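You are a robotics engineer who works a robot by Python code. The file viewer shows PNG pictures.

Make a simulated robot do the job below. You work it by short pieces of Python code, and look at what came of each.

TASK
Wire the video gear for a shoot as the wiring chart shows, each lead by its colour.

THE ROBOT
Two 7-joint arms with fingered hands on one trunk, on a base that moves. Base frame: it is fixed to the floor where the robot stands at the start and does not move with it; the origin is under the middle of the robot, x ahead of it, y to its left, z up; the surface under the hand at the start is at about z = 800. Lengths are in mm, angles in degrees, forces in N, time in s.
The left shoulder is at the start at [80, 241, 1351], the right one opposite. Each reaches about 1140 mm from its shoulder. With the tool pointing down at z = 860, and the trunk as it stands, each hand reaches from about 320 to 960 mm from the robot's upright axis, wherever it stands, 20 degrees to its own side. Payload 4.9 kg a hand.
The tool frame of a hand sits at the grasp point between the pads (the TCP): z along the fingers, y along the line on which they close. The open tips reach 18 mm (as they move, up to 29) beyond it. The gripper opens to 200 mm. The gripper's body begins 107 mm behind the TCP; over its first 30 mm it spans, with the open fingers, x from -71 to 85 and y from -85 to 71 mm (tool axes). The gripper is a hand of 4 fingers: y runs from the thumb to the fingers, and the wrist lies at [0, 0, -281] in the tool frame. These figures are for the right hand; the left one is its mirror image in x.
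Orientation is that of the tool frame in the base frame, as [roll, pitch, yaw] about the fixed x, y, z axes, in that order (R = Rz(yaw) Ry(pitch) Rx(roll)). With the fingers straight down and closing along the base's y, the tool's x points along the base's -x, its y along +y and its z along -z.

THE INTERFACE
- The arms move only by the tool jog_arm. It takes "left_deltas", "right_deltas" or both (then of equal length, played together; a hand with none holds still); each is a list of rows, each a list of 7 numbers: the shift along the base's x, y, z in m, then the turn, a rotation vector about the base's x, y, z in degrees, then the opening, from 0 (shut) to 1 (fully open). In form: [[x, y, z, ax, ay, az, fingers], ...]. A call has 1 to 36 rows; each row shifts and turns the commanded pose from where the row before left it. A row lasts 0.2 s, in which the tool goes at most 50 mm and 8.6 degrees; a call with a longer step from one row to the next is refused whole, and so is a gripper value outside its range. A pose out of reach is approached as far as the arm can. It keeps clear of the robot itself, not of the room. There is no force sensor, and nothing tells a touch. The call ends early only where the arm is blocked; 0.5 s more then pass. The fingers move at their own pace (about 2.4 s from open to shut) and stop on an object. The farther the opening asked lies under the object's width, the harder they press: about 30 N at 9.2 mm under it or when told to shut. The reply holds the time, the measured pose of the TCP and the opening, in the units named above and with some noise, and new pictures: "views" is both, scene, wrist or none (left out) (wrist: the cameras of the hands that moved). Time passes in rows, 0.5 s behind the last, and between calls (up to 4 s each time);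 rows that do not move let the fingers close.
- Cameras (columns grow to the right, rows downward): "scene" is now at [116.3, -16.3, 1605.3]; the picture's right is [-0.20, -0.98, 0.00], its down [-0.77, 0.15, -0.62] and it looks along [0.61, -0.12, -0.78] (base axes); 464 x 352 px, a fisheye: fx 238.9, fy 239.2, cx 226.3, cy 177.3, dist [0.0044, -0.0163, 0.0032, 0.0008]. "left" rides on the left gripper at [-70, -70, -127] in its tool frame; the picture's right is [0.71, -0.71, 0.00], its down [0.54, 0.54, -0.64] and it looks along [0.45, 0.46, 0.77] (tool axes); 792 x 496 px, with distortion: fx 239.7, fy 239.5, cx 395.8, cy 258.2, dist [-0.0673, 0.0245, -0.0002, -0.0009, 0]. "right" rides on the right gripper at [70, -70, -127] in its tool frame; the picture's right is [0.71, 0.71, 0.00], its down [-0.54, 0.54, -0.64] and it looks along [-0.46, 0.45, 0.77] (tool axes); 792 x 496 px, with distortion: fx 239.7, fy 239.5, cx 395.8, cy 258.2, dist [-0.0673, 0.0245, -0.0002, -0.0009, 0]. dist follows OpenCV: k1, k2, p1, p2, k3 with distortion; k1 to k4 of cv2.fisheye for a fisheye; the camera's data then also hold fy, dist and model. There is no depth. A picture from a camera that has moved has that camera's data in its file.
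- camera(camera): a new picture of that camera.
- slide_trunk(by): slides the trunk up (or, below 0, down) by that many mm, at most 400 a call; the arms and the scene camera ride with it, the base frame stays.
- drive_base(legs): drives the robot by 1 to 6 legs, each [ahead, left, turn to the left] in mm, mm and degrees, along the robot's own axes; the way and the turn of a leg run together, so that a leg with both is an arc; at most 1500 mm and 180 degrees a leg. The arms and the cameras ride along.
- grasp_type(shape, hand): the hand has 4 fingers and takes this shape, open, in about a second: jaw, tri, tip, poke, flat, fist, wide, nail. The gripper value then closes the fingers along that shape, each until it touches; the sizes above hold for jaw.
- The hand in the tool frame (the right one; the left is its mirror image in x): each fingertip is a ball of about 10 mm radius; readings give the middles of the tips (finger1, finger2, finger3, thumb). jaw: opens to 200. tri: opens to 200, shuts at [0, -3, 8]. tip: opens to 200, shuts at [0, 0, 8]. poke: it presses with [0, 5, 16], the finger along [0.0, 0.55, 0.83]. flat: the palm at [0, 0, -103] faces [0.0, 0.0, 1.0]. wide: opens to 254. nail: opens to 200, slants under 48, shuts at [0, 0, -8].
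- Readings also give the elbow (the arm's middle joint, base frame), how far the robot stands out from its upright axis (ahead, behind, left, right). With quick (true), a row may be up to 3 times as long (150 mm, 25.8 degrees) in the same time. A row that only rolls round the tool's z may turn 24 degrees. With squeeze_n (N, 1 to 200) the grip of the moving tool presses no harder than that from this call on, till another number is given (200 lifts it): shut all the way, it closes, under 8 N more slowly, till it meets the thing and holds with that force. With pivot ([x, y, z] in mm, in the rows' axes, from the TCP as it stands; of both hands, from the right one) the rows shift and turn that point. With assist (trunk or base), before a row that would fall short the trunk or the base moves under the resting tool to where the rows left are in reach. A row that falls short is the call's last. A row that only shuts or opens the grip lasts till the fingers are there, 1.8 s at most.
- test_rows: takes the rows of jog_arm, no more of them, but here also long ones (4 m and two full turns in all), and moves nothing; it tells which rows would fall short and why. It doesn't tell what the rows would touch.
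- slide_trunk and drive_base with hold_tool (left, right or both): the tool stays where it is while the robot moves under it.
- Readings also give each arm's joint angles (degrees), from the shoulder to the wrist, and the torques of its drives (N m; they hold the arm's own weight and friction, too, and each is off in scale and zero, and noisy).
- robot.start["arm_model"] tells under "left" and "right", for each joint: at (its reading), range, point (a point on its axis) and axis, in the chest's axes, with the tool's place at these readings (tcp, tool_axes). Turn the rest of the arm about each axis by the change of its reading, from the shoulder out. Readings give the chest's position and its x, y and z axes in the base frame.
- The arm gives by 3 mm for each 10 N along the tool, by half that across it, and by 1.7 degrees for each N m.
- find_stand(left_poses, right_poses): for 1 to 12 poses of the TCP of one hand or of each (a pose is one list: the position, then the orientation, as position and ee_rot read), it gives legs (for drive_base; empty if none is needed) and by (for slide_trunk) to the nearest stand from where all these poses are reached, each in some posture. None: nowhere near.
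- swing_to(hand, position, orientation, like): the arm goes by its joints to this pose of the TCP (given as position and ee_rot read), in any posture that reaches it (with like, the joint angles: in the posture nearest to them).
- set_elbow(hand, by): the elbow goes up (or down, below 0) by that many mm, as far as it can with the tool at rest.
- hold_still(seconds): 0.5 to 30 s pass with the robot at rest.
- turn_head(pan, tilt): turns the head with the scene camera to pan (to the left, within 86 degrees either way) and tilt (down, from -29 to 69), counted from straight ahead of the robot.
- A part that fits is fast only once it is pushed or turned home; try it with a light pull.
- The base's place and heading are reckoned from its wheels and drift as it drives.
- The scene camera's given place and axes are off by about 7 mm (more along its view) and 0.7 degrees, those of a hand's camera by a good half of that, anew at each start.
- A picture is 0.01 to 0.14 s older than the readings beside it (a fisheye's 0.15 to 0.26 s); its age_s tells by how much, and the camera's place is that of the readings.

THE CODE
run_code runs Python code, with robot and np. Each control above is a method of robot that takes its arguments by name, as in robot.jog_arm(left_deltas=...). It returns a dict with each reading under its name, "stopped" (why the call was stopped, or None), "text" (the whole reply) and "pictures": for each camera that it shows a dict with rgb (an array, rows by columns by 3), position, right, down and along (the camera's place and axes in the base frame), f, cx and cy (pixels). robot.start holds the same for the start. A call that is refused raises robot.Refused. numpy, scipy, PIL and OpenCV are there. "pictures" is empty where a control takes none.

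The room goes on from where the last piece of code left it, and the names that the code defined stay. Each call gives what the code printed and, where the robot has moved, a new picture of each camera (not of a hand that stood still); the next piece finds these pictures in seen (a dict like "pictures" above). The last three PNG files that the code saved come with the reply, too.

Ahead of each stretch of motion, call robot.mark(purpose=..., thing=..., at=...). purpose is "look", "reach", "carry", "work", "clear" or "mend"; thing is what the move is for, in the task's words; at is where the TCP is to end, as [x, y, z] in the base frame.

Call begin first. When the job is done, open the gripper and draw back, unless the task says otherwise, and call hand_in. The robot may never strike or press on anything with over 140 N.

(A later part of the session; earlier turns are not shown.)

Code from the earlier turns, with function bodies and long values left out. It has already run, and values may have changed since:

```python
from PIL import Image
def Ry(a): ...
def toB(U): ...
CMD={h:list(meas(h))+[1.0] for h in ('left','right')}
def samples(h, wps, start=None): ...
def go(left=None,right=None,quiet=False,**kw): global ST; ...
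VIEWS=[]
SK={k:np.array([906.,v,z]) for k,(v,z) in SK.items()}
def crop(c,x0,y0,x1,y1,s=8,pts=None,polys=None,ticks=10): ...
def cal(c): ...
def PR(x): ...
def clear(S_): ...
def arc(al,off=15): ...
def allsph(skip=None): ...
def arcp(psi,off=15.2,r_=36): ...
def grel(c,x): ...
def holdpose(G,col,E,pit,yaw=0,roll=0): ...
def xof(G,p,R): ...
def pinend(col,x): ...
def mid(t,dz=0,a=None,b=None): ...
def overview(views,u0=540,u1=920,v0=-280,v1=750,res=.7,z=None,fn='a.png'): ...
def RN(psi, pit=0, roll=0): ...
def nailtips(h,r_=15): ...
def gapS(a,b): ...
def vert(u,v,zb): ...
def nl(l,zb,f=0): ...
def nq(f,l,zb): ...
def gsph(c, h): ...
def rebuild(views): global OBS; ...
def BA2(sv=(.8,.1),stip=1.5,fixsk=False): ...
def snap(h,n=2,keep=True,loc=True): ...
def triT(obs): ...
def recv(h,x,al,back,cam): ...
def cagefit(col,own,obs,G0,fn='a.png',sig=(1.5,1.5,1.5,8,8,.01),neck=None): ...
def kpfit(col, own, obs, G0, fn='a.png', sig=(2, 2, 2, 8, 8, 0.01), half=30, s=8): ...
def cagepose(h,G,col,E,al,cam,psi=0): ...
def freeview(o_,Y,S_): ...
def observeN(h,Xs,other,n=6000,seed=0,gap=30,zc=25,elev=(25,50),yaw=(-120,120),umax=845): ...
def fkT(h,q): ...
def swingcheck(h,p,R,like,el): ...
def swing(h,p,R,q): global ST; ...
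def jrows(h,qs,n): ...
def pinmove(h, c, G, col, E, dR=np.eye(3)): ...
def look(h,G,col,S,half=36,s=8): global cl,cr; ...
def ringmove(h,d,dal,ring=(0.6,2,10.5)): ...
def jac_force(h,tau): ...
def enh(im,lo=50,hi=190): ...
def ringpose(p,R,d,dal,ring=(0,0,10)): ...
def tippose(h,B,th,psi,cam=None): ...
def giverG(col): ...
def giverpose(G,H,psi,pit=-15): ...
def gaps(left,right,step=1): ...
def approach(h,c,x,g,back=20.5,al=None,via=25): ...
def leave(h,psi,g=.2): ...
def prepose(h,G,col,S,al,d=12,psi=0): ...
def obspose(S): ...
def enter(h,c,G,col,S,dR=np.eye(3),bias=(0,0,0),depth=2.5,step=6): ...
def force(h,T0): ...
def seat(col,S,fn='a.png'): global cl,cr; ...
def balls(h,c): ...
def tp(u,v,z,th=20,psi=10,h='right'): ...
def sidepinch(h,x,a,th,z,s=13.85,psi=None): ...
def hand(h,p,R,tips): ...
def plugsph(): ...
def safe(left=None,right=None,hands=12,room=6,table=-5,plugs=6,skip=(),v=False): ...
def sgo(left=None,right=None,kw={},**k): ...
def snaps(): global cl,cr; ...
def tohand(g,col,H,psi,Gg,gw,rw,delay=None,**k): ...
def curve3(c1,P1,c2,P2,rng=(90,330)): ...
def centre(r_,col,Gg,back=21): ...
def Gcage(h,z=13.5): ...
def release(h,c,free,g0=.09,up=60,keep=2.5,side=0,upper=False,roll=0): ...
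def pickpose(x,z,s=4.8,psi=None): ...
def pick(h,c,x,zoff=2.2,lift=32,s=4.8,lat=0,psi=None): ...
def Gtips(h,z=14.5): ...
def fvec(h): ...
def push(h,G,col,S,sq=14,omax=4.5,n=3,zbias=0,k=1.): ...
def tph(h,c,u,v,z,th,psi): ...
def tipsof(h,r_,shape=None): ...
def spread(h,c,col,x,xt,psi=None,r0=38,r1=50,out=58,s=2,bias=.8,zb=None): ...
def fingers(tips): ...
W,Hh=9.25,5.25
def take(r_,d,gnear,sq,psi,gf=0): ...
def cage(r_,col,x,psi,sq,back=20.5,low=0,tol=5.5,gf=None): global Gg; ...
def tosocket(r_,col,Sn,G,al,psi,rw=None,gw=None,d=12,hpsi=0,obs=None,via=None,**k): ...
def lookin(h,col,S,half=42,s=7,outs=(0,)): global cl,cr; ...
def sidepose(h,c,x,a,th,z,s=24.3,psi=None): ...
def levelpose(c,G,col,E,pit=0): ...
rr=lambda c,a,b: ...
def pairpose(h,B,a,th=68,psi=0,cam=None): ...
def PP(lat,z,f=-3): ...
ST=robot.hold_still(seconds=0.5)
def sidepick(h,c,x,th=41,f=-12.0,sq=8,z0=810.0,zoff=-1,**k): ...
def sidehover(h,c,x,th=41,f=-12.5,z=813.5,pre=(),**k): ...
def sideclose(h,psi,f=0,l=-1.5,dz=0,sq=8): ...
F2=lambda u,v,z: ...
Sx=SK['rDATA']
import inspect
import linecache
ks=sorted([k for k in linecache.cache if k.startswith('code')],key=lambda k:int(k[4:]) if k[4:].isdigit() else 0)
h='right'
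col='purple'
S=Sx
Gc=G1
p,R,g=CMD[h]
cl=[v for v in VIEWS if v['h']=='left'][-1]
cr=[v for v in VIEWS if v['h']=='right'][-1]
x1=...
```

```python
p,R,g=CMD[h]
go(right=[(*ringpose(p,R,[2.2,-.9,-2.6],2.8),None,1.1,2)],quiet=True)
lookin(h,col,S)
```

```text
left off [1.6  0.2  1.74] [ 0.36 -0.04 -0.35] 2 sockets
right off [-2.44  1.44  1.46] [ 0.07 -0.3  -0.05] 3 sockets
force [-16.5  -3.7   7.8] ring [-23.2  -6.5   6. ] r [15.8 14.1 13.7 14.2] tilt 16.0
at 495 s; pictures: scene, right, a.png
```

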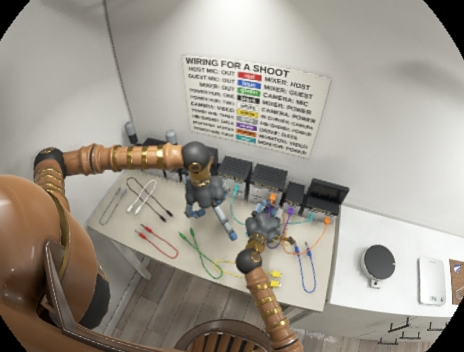

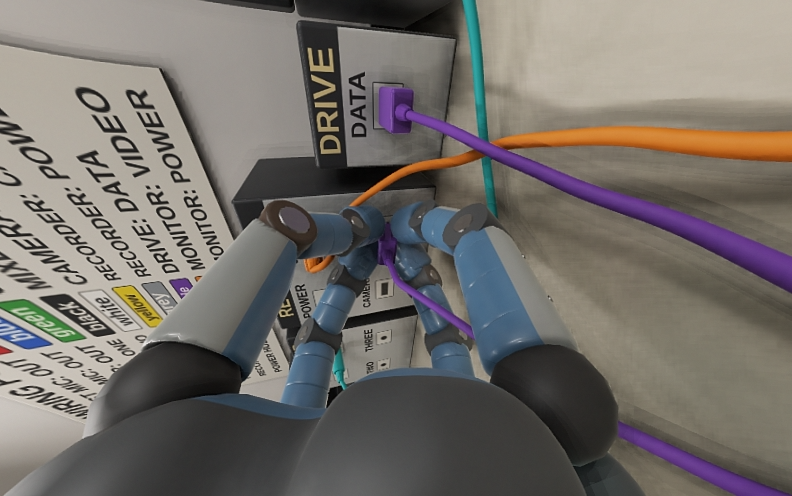

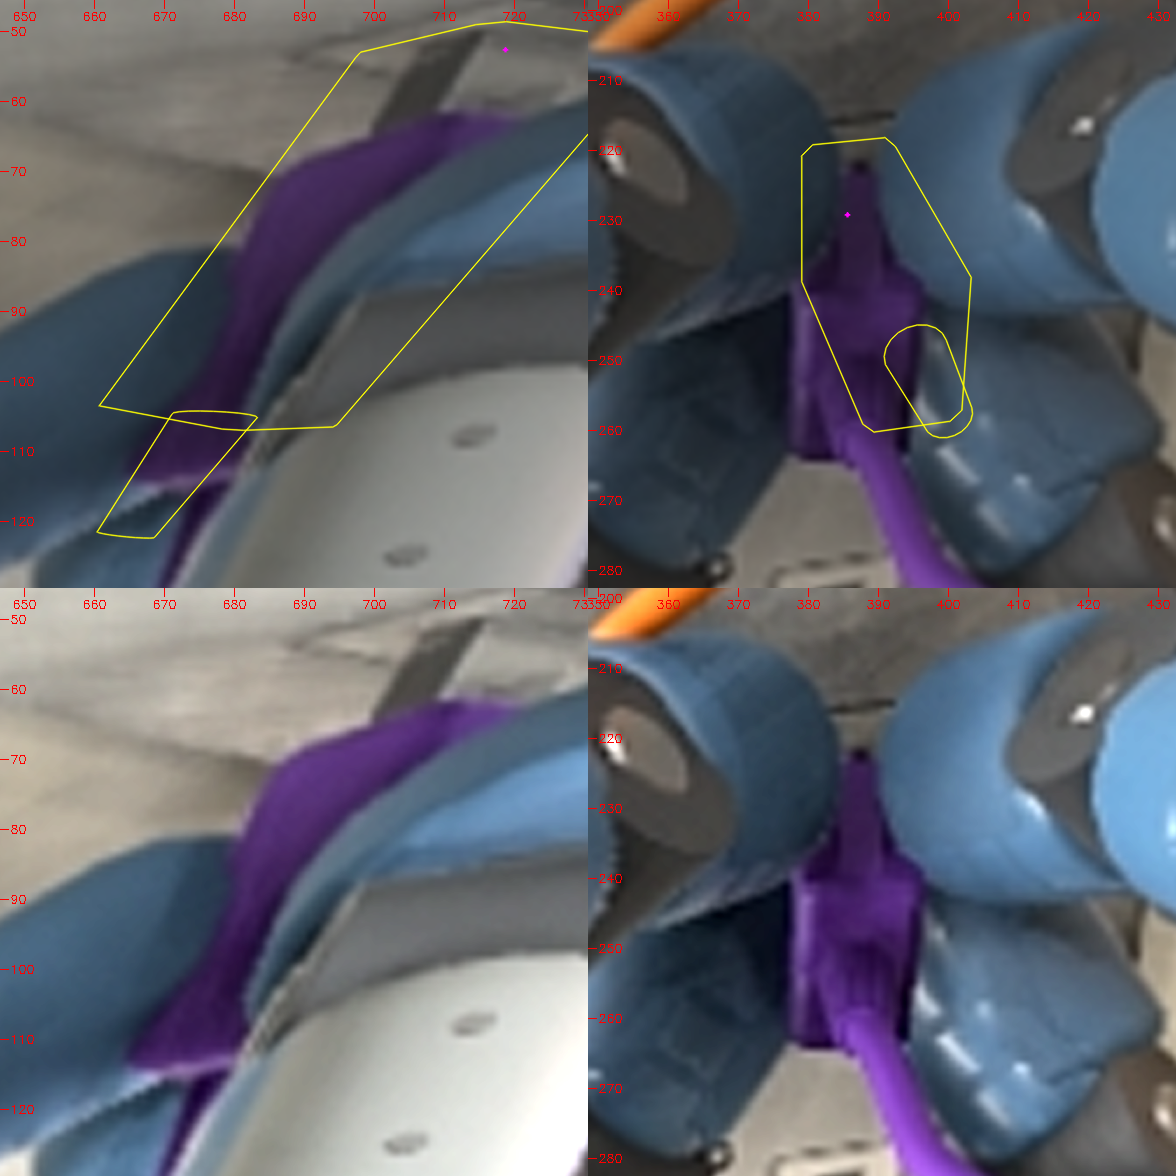

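```python
p,R,g=CMD[h]
go(right=[(*ringpose(p,R,[1.2,1.6,-3.2],2),None,1.2,2)],quiet=True)
lookin(h,col,S);print(clear(hand('right',*cr['tcp'],np.array(ST['right_fingertips'])))['table'])
```

```text
left off [ 1.56 -0.06  1.87] [ 0.36 -0.04 -0.36] 2 sockets
right off [-2.4   0.13  3.36] [-0.1  -0.39 -0.11] 3 sockets
force [-17.   -7.3  10.8] ring [-22.4  -6.7   5.3] r [16.2 12.4 13.6 14.2] tilt 17.9
(np.float64(-1.8289211260808997), 12)
at 496 s; pictures: scene, a.png
```

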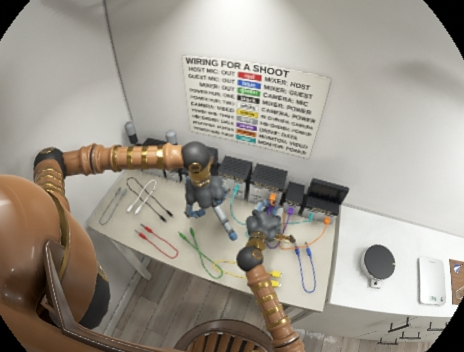

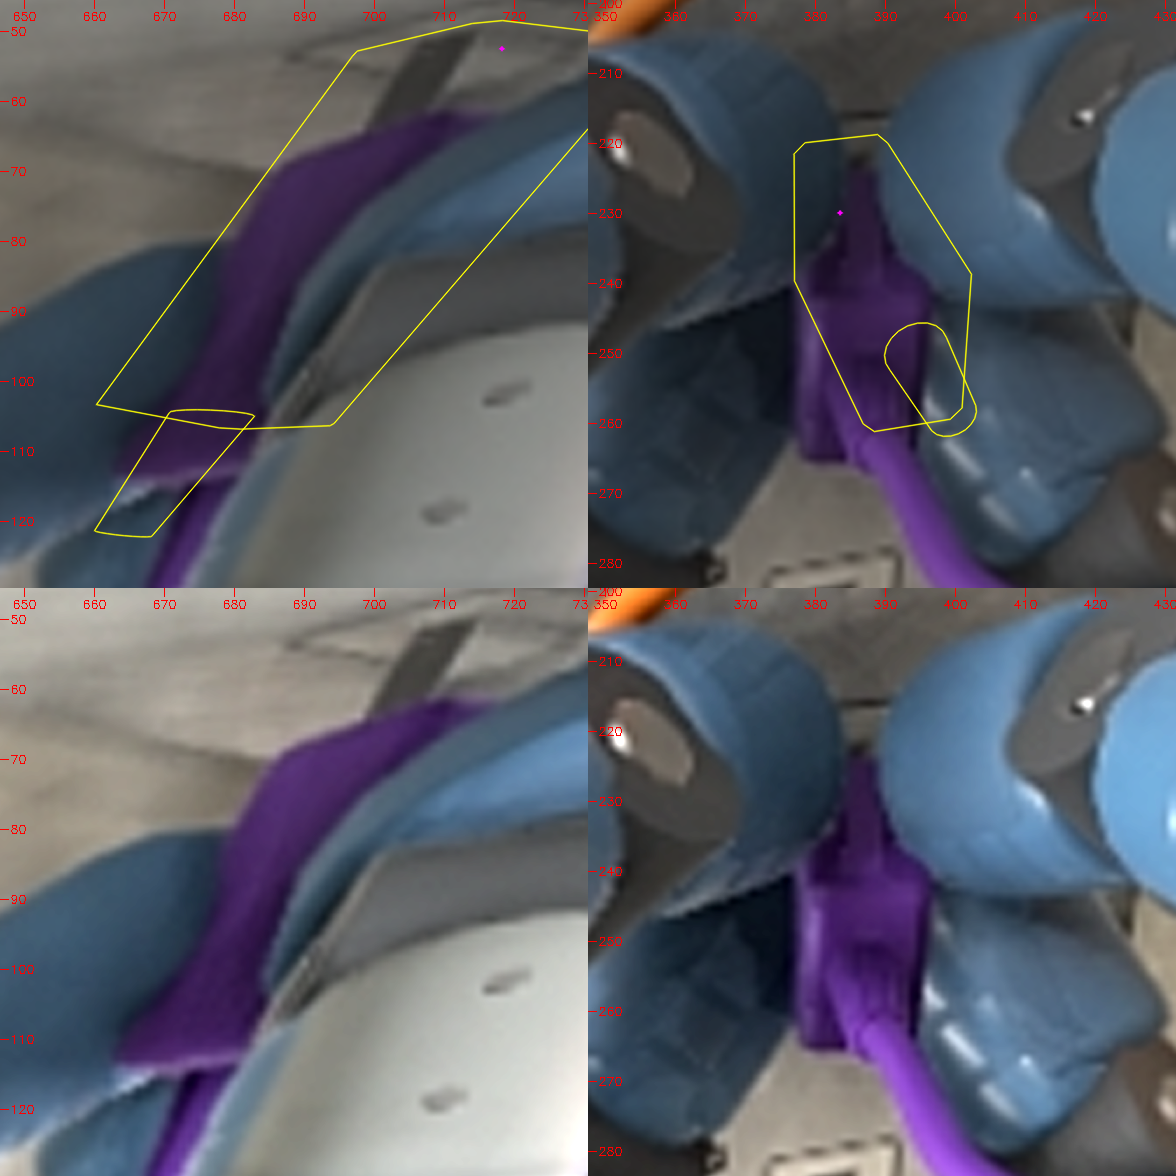

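```python
p,R,g=CMD[h]
go(right=[(*ringpose(p,R,[1.6,-1.2,-3.2],1.5),None,1.2,2)],quiet=True)
lookin(h,col,S);print(clear(hand('right',*cr['tcp'],np.array(ST['right_fingertips'])))['table'],ST['right_fingertips'])
```

```text
left off [2.13 0.17 1.1 ] [ 0.37 -0.02 -0.35] 2 sockets
right off [0.38 0.33 1.73] [ 0.06 -0.35 -0.23] 2 sockets
force [-17.   -6.3  10.3] ring [-17.9  -7.2   1.7] r [12.4 12.4 14.4 12.4] tilt 19.4
(np.float64(-5.004345542908254), 30) [[12.4, -0.8, 4.9], [1.5, 12.3, 5.1], [-13.6, -4.7, 6.1], [0.0, -12.4, 7.2]]
at 497 s; pictures: scene, right, a.png
```

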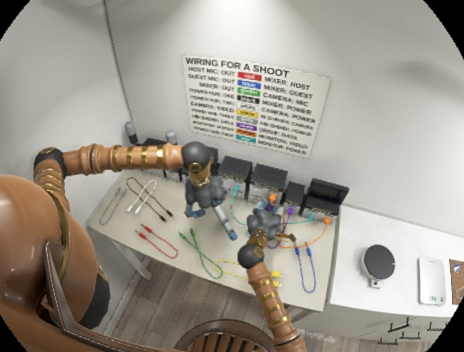

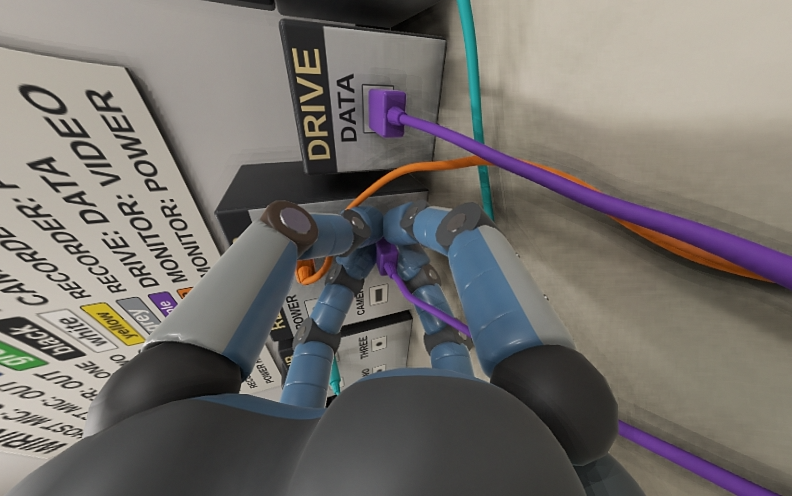

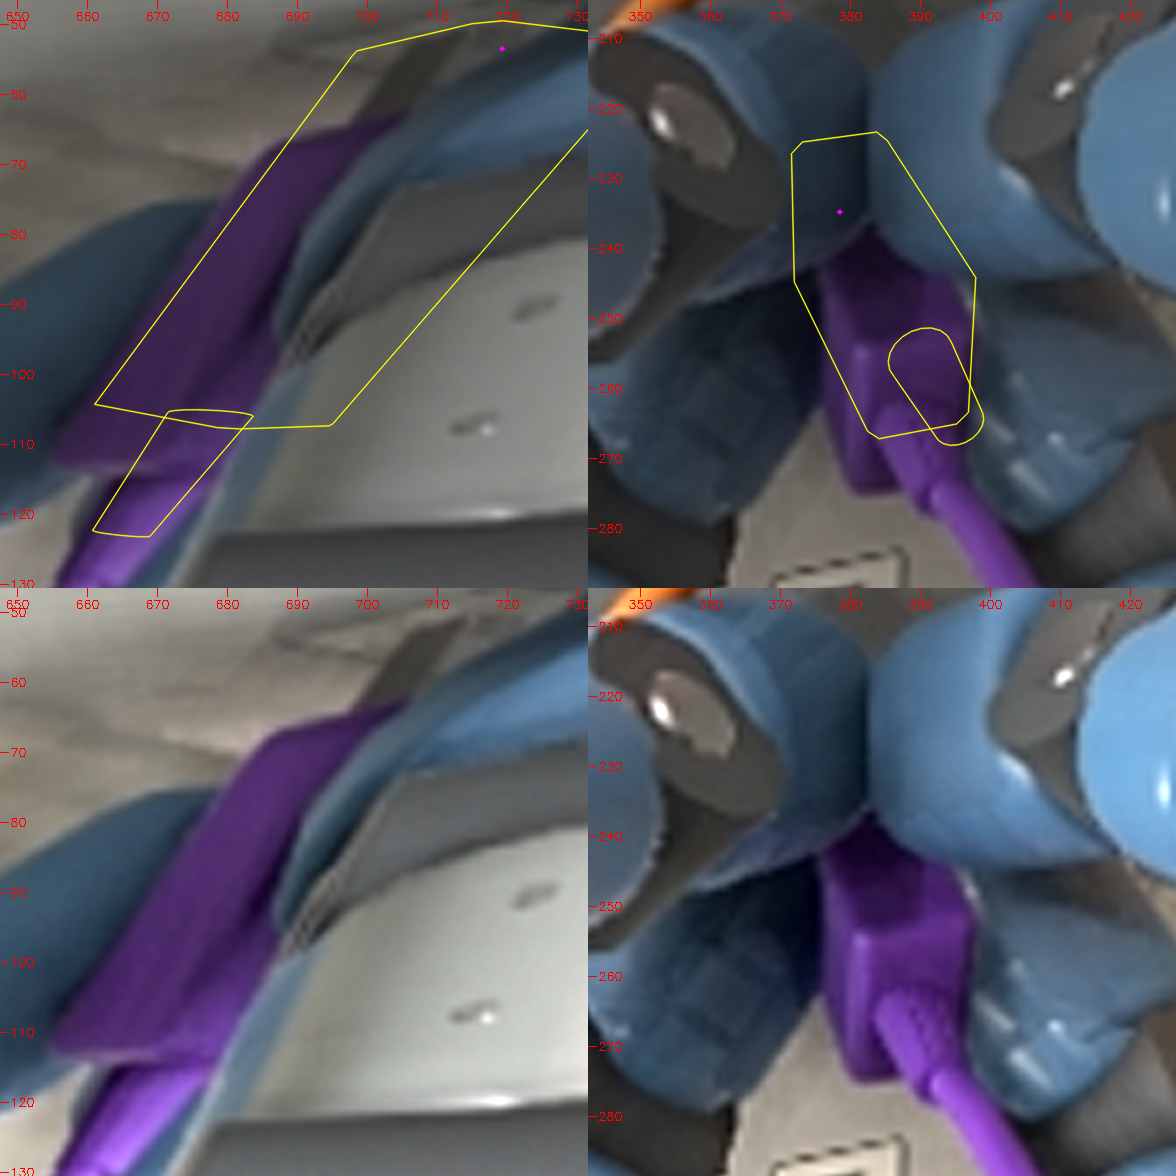

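```python
x0=np.r_[S-[20.5,0,-1.5],0,-4,0]
x1,G1=kpfit('purple',cr,[(cl,(0,W,-Hh),(685.5,67.8),.8),(cl,(-27.5,W,-Hh),(654,113),.8),(cl,(7,6,2.25),(715.5,50.5),1),(cr,(-27.5,-W,Hh),(381,253.5),.6),(cr,(-27.5,-W,-Hh),(397.7,251.3),.6),(cr,(-27.5,W,-Hh),(394.5,273),1),(cr,(-27.5,W,Hh),(380.3,275.3),.7),(cr,-38.5,(392.5,275.5),.8)],grel(cr,x0),sig=(3,3,3,8,8,5),half=40,s=8)
print(x1,pinend('purple',x1)-Sx,'\n',(balls('right',cr)-x1[:3])@PR(x1),ST['right_finger_gap'])
```

```text
res [-0.04 -0.02  0.35  0.29  0.03 -0.26  0.09 -0.03 -0.12  0.33  0.42  0.12  0.12 -0.09 -0.   -0.11] plug [883.54  26.   840.44  -2.55  -6.07   0.37] 
 in hand: centre [-5.26  4.88  3.08] axis [-16.73 -16.02  97.28] pin end [-8.9   1.4  24.24] | pin at [905.15  25.04 838.14]
[883.54  26.   840.44  -2.55  -6.07   0.37] [ 1.25  0.17 -0.79] 
 [[ -0.27 -17.01  -7.62]
 [ -0.35  -0.16 -10.23]
 [  5.87  -0.18  11.66]
 [  5.9  -15.48   8.29]] 14.5
at 497 s; pictures: a.png
```

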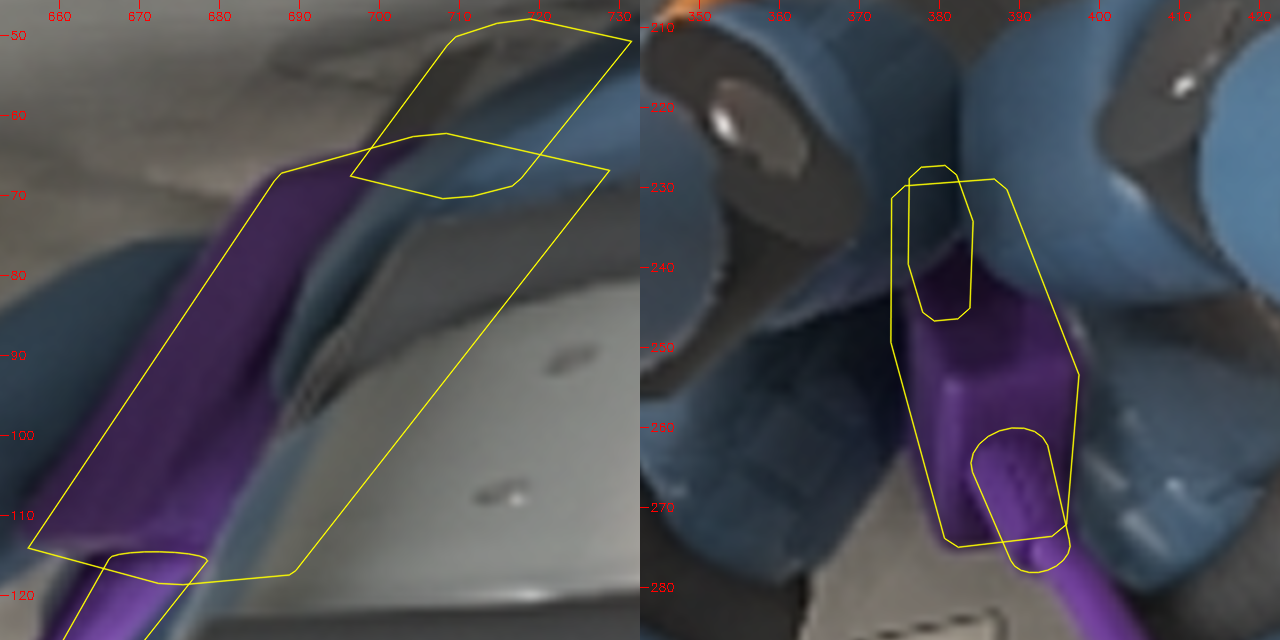

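```python
p,R,g=CMD[h]
go(right=[(p,R,None),(p,R,None),(*ringpose(p,R,[3.8,-2.6,-.6],.8),None,1.3,2)],squeeze_n=15,quiet=True)
lookin(h,col,S);print(clear(hand('right',*cr['tcp'],np.array(ST['right_fingertips'])))['table'],ST['right_fingertips'])
```

```text
left off [1.53 0.25 1.62] [ 0.37 -0.03 -0.35] 2 sockets
right off [-1.51  1.55  2.49] [-0.06 -0.51 -0.14] 2 sockets
force [-17.7  -3.3  10.9] ring [-16.3  -7.9   2.6] r [10.9 12.4 15.4 11.9] tilt 20.1
(np.float64(-4.23186459093813), 30) [[10.8, -1.6, 4.8], [1.5, 12.3, 5.1], [-14.8, -4.1, 4.9], [-0.5, -11.9, 6.2]]
at 499 s; pictures: scene, a.png
```

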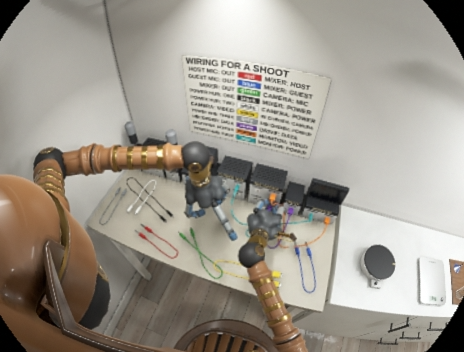

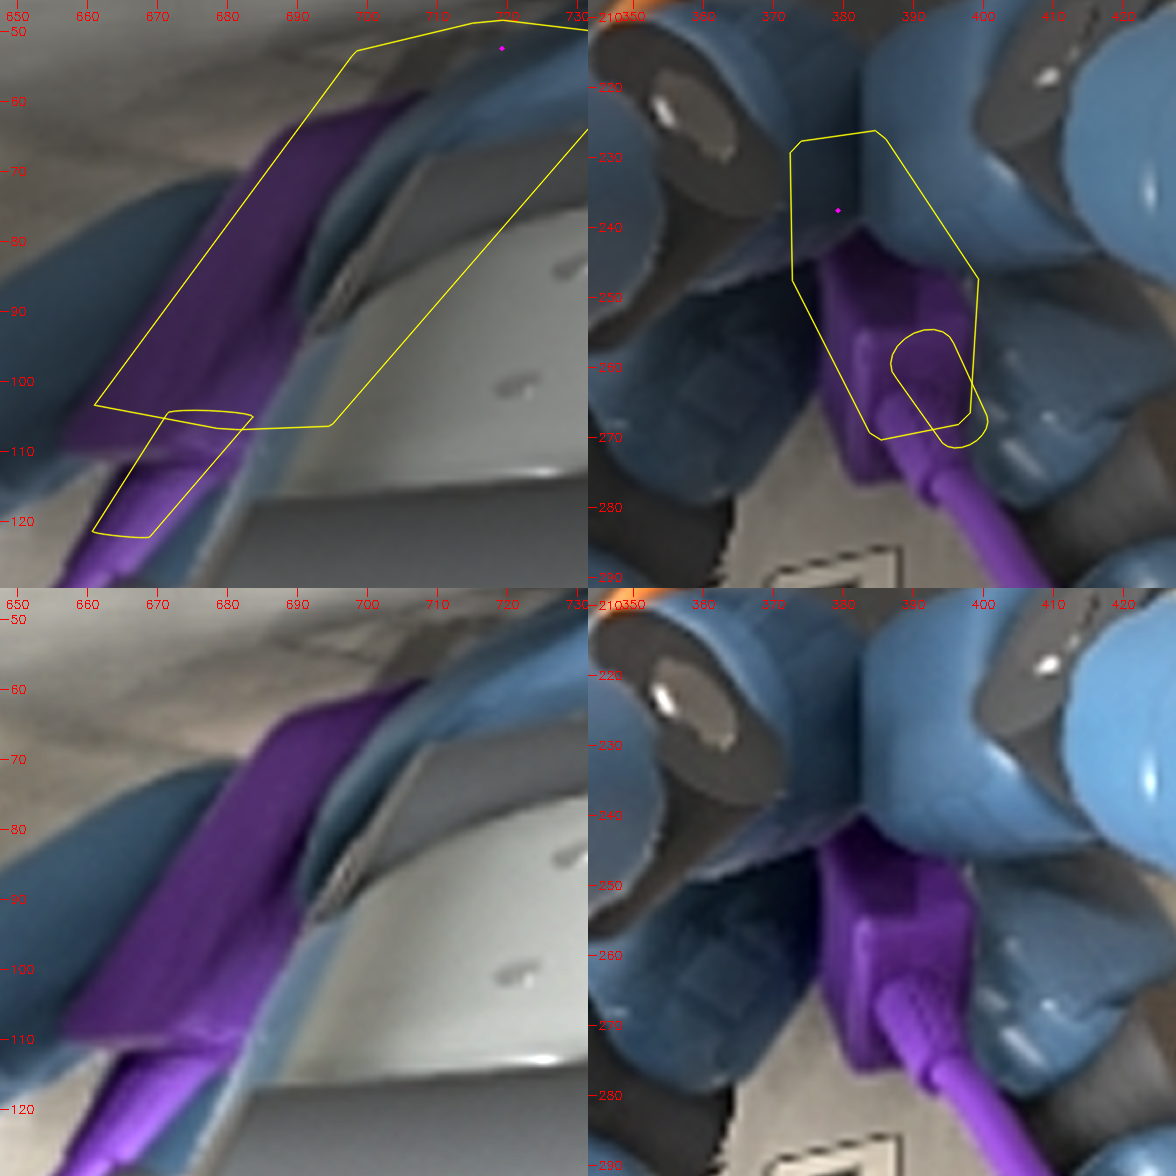

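```python
p,R,g=CMD[h]
go(right=[(*ringpose(p,R,[3.6,-2.2,-1.0],.5),None,1.3,2)],quiet=True)
lookin(h,col,S);print(balls(h,cr)-S)
```

```text
left off [1.35 0.31 1.9 ] [ 0.36 -0.04 -0.35] 2 sockets
right off [-3.9   2.32  3.82] [-0.14 -0.63  0.21] 3 sockets
force [-23.8  -4.7  11. ] ring [-15.4  -8.9   2. ] r [10.2 12.4 14.1 10.1] tilt 20.4
[[-18.89 -16.02  -5.03]
 [-18.85  -1.74  -7.98]
 [-11.15  -1.82  12.95]
 [-12.55 -15.95   8.24]]
at 500 s; pictures: scene, a.png
```

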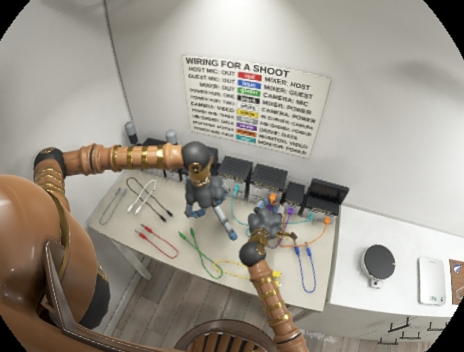

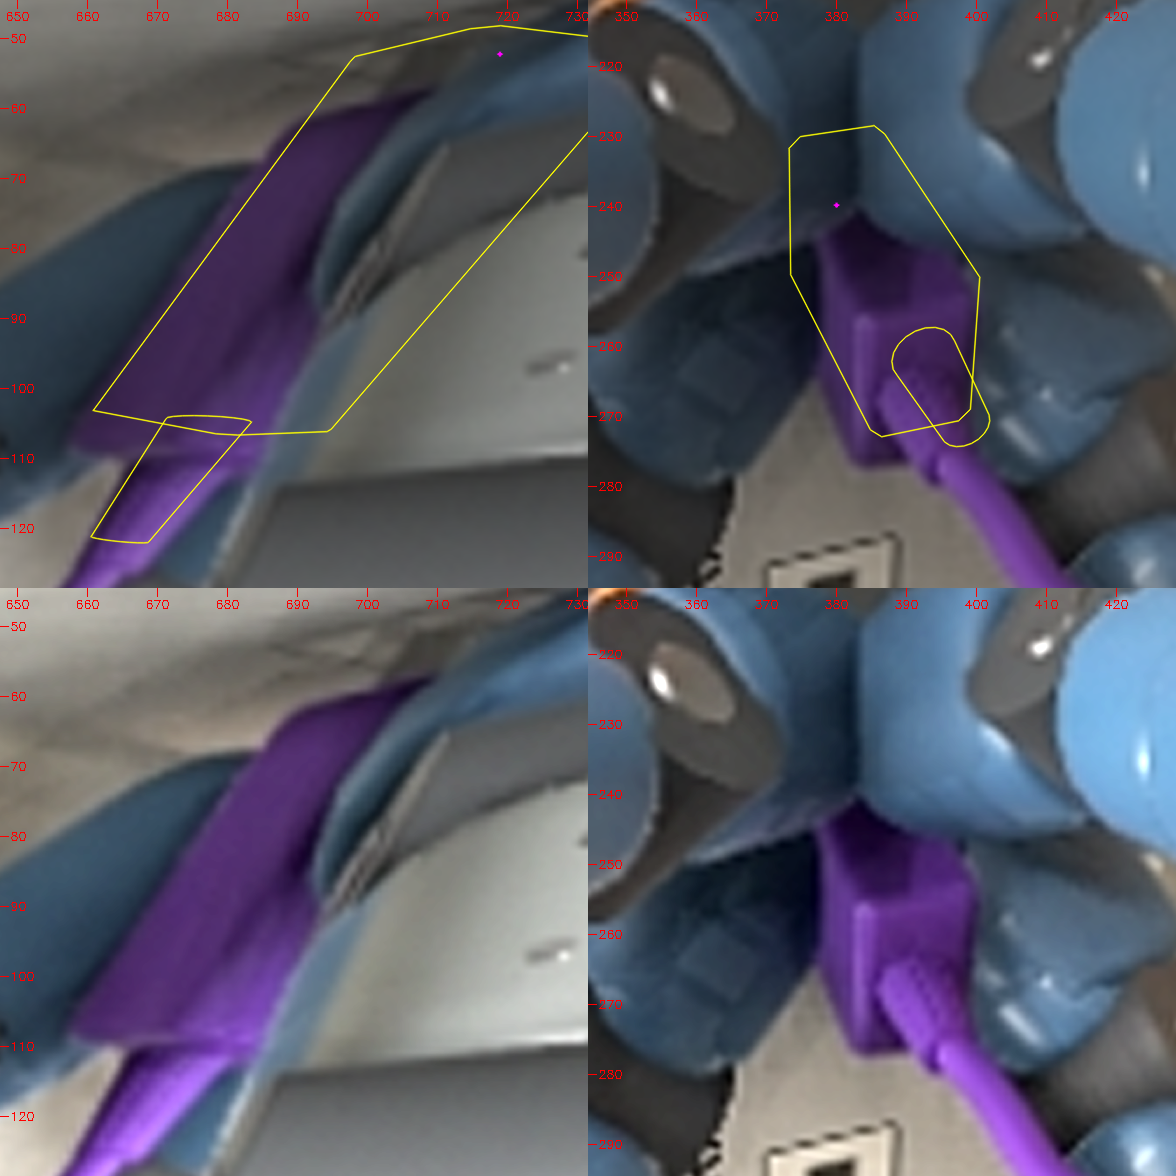

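```python
def backoff(h,c,S,out,free=(.4,0,-.5),gmax=.16,a=14.2,z=0,th=70):
    # let go of a partly seated plug and set the lower pair of tips behind its rear face
    p,R,g=CMD[h];p0=c['tcp'][0]-np.array(free);ring=(balls(h,c)-S).mean(0);dv=-ring[1]
    pb,Rb,gb=pairpose(h,S+[-27.7-out-13,0,z],a,th);pb=pb-np.array(free)
    dal=max(0,22-np.degrees(np.arcsin(-R[2,2])))
    return [(p0+[2,0,0],R,0,12),(p0+[1,dv*.2,.5],R,gmax-.06,10),(*ringpose(p0,R,[-3,dv*.75,3-ring[2]],dal*.6),gmax-.01,8,3),(*ringpose(p0,R,[-11,dv,4.5-ring[2]],dal+1),gmax,8,3),
      (pb+[-3,0,-3.5],Ry(2)@Rb,gmax,9,3),(pb+[-2,0,0],Rb,gb,5,3),(pb,Rb,gb,3)]
w=backoff(h,cr,S,4,z=1)
for t in w: print(t[0]-S,round(np.degrees(np.arcsin(-t[1][2,2])),1),t[2],clear(hand(h,t[0],t[1],tipsof(h,10+100*max(t[2],.025))))['table'])
sgo(right=w,kw=dict(squeeze_n=200,quiet=True),room=-4,table=-6)
lookin(h,col,S);print(balls(h,cr)-S)
```

```text
[-18.86  -8.66   3.88] 21.1 0 (np.float64(1.5648022850564303), 30)
[-19.86  -6.88   4.38] 21.1 0.1 (np.float64(-0.274081117552214), 30)
[-23.82  -2.     4.93] 21.6 0.15 (np.float64(-0.7633304934271337), 30)
[-31.73   0.22   6.65] 23.0 0.16 (np.float64(1.9587770472494412), 30)
[-50.76   0.    14.08] 22.0 0.16 (np.float64(11.06174860360477), 12)
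[-49.76   0.    17.58] 20.0 0.10081832585697949 (np.float64(14.371603108811655), 12)
[-47.76   0.    17.58] 20.0 0.10081832585697949 (np.float64(14.371603108811655), 12)
{'r:table': (-2.4, 0, 30), 'r:rec': (-3.6, 1, 36), 'r:drive': (10.4, 1, 59), 'r:plugs': (-3.2, 0, 44)} 10 rows
Traceback (most recent call last):
  File "code278", line 10, in <module>
    sgo(right=w,kw=dict(squeeze_n=200,quiet=True),room=-4,table=-6)
    ~~~^^^^^^^^^^^^^^^^^^^^^^^^^^^^^^^^^^^^^^^^^^^^^^^^^^^^^^^^^^^^
  File "code151", line 35, in sgo
    safe(left,right,**k);return go(left=left,right=right,**kw)
    ~~~~^^^^^^^^^^^^^^^^
  File "code151", line 33, in safe
    if bad: raise RuntimeError(str(bad))
            ^^^^^^^^^^^^^^^^^^^^^^^^^^^^
RuntimeError: {('r', 'plugs'): (-3.2, 0, 44)}
at 500 s; pictures: scene
```

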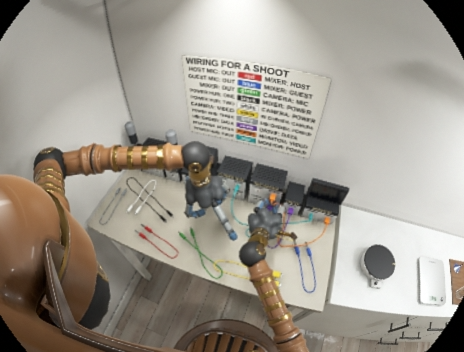

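```python
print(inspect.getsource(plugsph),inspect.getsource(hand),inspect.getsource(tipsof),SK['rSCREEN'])
P=plugsph()
for p_,R_,g_ in samples(h,w):
    a=hand(h,p_,R_,tipsof(h,10+100*max(g_,.025)));d,j,k=gapS(a,P);print(round(d,1),j,a[j].round(),P[k].round())
Image.fromarray(np.hstack([crop(cal(cr),260,170,400,310,4,ticks=20),crop(cal(cl),652,0,792,140,4,ticks=20)])).save('a.png')
```

```text
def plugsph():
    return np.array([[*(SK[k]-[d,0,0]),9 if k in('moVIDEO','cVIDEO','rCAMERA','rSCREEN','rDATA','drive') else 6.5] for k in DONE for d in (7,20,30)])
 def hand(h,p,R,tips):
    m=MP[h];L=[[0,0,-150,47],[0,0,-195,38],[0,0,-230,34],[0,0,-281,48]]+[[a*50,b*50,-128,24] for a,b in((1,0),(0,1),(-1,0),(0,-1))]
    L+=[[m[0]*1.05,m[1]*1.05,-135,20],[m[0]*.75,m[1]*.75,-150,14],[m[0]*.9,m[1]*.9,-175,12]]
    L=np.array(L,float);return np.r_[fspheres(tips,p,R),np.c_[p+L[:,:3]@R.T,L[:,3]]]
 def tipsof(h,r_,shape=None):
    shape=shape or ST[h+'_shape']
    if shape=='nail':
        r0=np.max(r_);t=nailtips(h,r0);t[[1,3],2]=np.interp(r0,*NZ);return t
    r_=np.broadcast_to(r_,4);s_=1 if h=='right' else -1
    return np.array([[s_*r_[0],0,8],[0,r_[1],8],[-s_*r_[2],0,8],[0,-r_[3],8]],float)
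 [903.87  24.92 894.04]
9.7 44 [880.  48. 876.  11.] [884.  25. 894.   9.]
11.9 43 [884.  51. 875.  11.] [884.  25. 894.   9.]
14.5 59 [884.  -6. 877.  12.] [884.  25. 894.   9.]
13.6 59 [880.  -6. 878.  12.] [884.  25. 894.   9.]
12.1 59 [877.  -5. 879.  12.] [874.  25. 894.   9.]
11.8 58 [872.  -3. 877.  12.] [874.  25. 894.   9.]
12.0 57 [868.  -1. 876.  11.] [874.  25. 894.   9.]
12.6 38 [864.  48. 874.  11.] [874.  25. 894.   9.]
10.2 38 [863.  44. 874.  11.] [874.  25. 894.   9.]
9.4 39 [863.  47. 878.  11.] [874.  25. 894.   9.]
at 500 s; pictures: a.png
```

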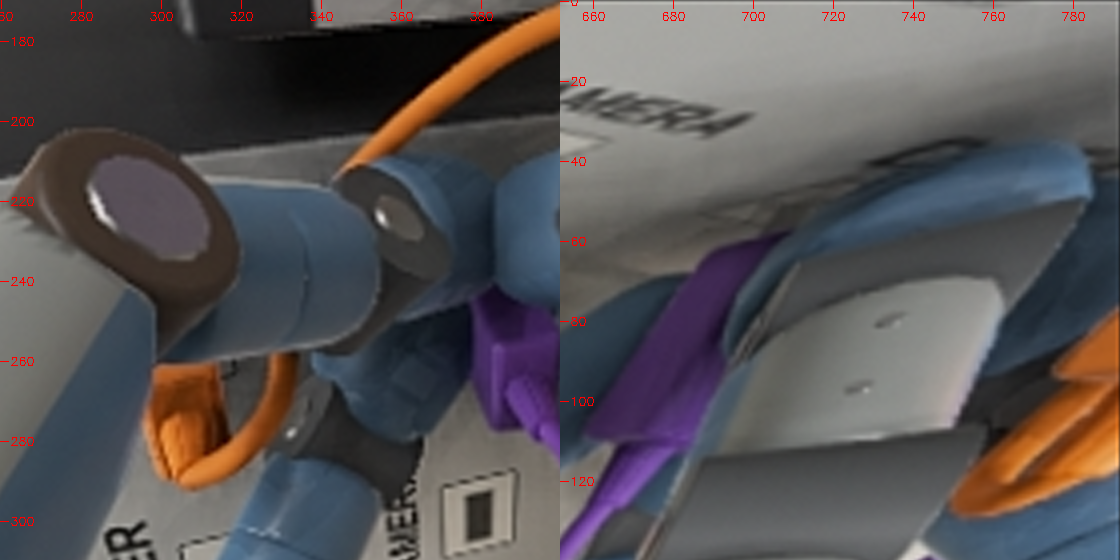

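```python
sgo(right=w,kw=dict(squeeze_n=200,quiet=True),room=-4,table=-6,plugs=-4)
lookin(h,col,S);print(balls(h,cr)-S)
```

```text
{'r:table': (-2.4, 0, 30), 'r:rec': (-3.6, 1, 36), 'r:drive': (10.4, 1, 59), 'r:plugs': (-3.2, 0, 44)} 10 rows
left off [1.93 0.49 2.01] [ 0.3  -0.   -0.35] 2 sockets
right off [ 2.62  1.35 -0.78] [0.02 0.19 0.16] 3 sockets
force [-3.5 -2.4  2.4] ring [-42.5   0.8  15.9] r [11.8 13.4  9.8 13.6] tilt 20.2
[[-45.14  -8.05   9.19]
 [-44.49  11.11   6.76]
 [-41.1    8.36  22.62]
 [-39.26  -8.25  24.89]]
at 503 s; pictures: scene, right, a.png
```

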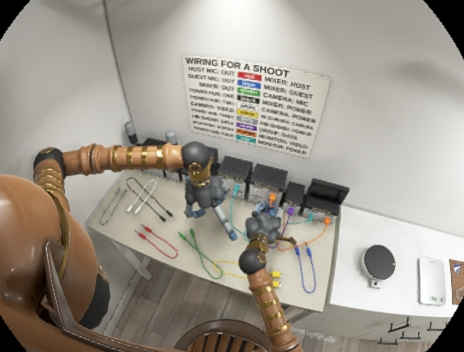

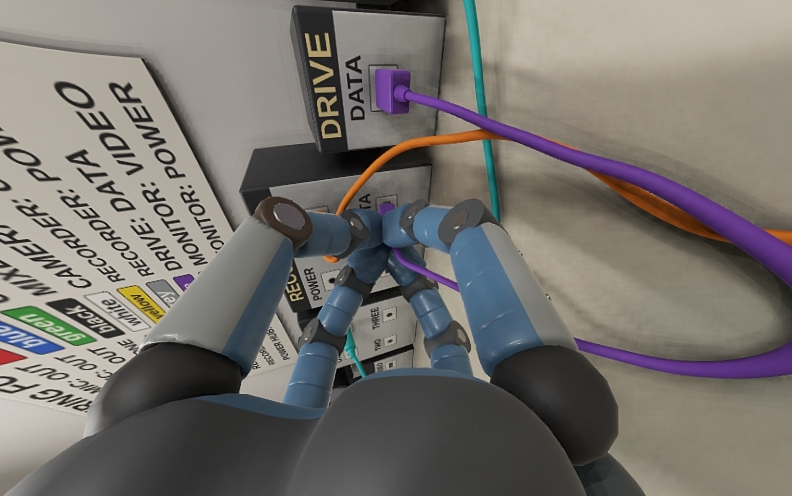

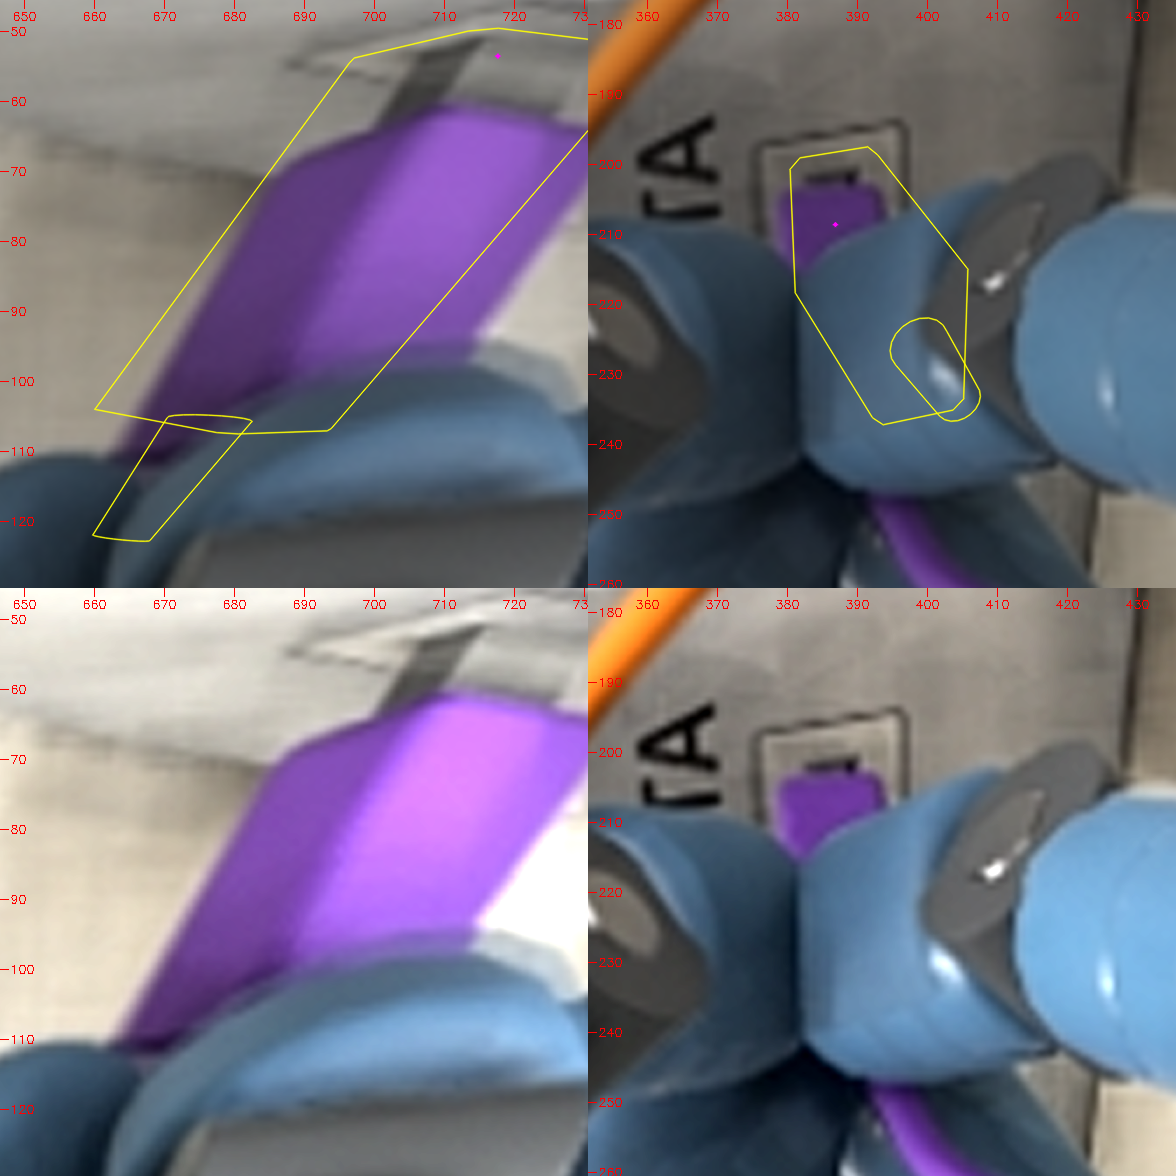

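```python
x0=np.r_[S-[20.5,0,-4.5],0,-13,0]
x1,G1=kpfit('purple',cr,[(cl,(0,W,-Hh),(686.3,69.3),.8),(cl,(0,W,Hh),(710.5,60.3),.8),(cl,(-27.5,W,-Hh),(661.5,111.5),1),(cl,(6.5,6,2.25),(714.5,52),1),(cr,(0,-W,Hh),(378,203.3),.6),(cr,(0,-W,-Hh),(393.5,202.5),.8)],grel(cr,x0),sig=(3,3,3,8,8,5),half=50,s=6)
print(x1,pinend('purple',x1)-Sx,'\n',(balls('right',cr)-x1[:3])@PR(x1),ST['right_finger_gap'],ST['right_fingertips'],CMD[h][2])
Image.fromarray(crop(cal(cl),600,30,760,190,6,ticks=20)).save('b.png')
```

```text
res [ 0.23  0.21 -0.27 -0.32  0.11  0.57  0.33 -0.2   0.68  0.2  -0.28  0.02] plug [883.49  26.2  845.24  -7.72 -16.84  -6.06] 
 in hand: centre [ 0.99  0.86 26.82] axis [  5.37 -13.2   98.98] pin end [ 2.16 -2.01 48.35] | pin at [904.11  23.41 838.94]
[883.49  26.2  845.24  -7.72 -16.84  -6.06] [ 0.21 -1.47  0.01] 
 [[-23.08 -12.13  -5.28]
 [-24.22   7.15  -6.14]
 [-25.25   3.18   9.78]
 [-22.02 -13.3   11.41]] 25.0 [[11.7, -1.6, 2.6], [-0.4, 13.4, 4.1], [-9.8, 0.1, 1.8], [0.0, -13.6, 2.7]] 0.10081832585697949
at 503 s; pictures: a.png, b.png
```

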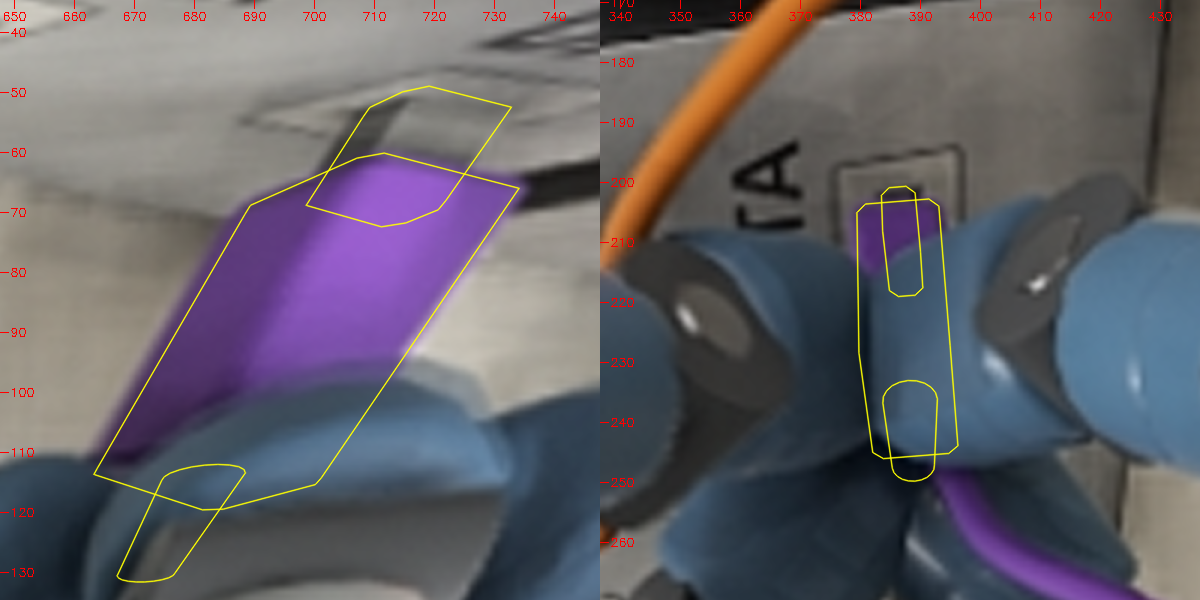

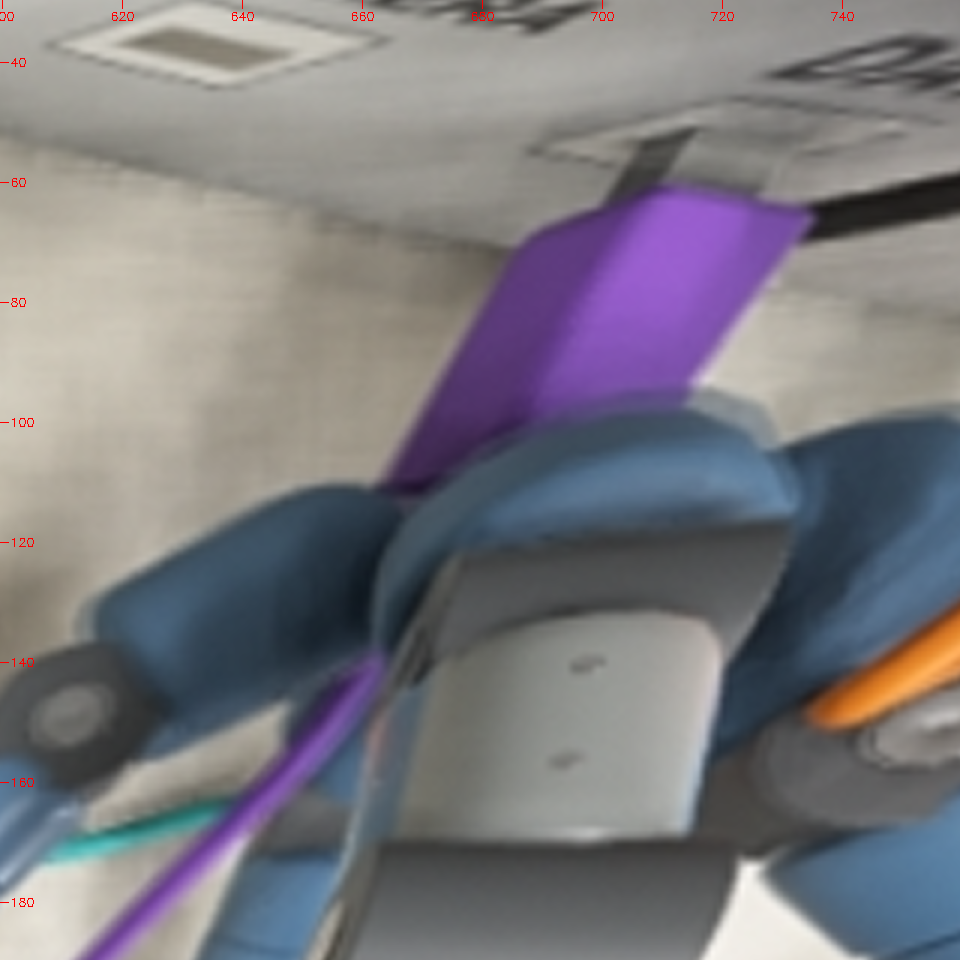

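```python
p,R,g=CMD[h]
robot.mark(purpose='mend',thing='purple plug, levelled and pushed home',at=toB(p+[8,-4,-14]).tolist())
go(right=[(p+[2.5,-1.5,-.7],R,None,1.5)],quiet=True)
go(right=[(p+[3,-1.8,-1.5],R,0,1.5),(p+[3.2,-2.4,-9],R,0,2)],squeeze_n=6,quiet=True)
lookin(h,col,S);print(balls(h,cr)-S)
```

```text
left off [1.81 0.41 1.73] [ 0.35 -0.03 -0.35] 2 sockets
right off [ 0.08  0.68 -1.09] [-0.03  0.36  0.04] 3 sockets
force [-7.4 -2.4  0.6] ring [-37.5  -0.2   1.1] r [19.2 17.2 11.9  4.6] tilt 20.4
[[-41.25 -16.71  -6.52]
 [-40.99  11.78  -5.21]
 [-33.13   8.97   8.77]
 [-34.46  -4.75   7.47]]
at 506 s; pictures: scene, right, a.png
```

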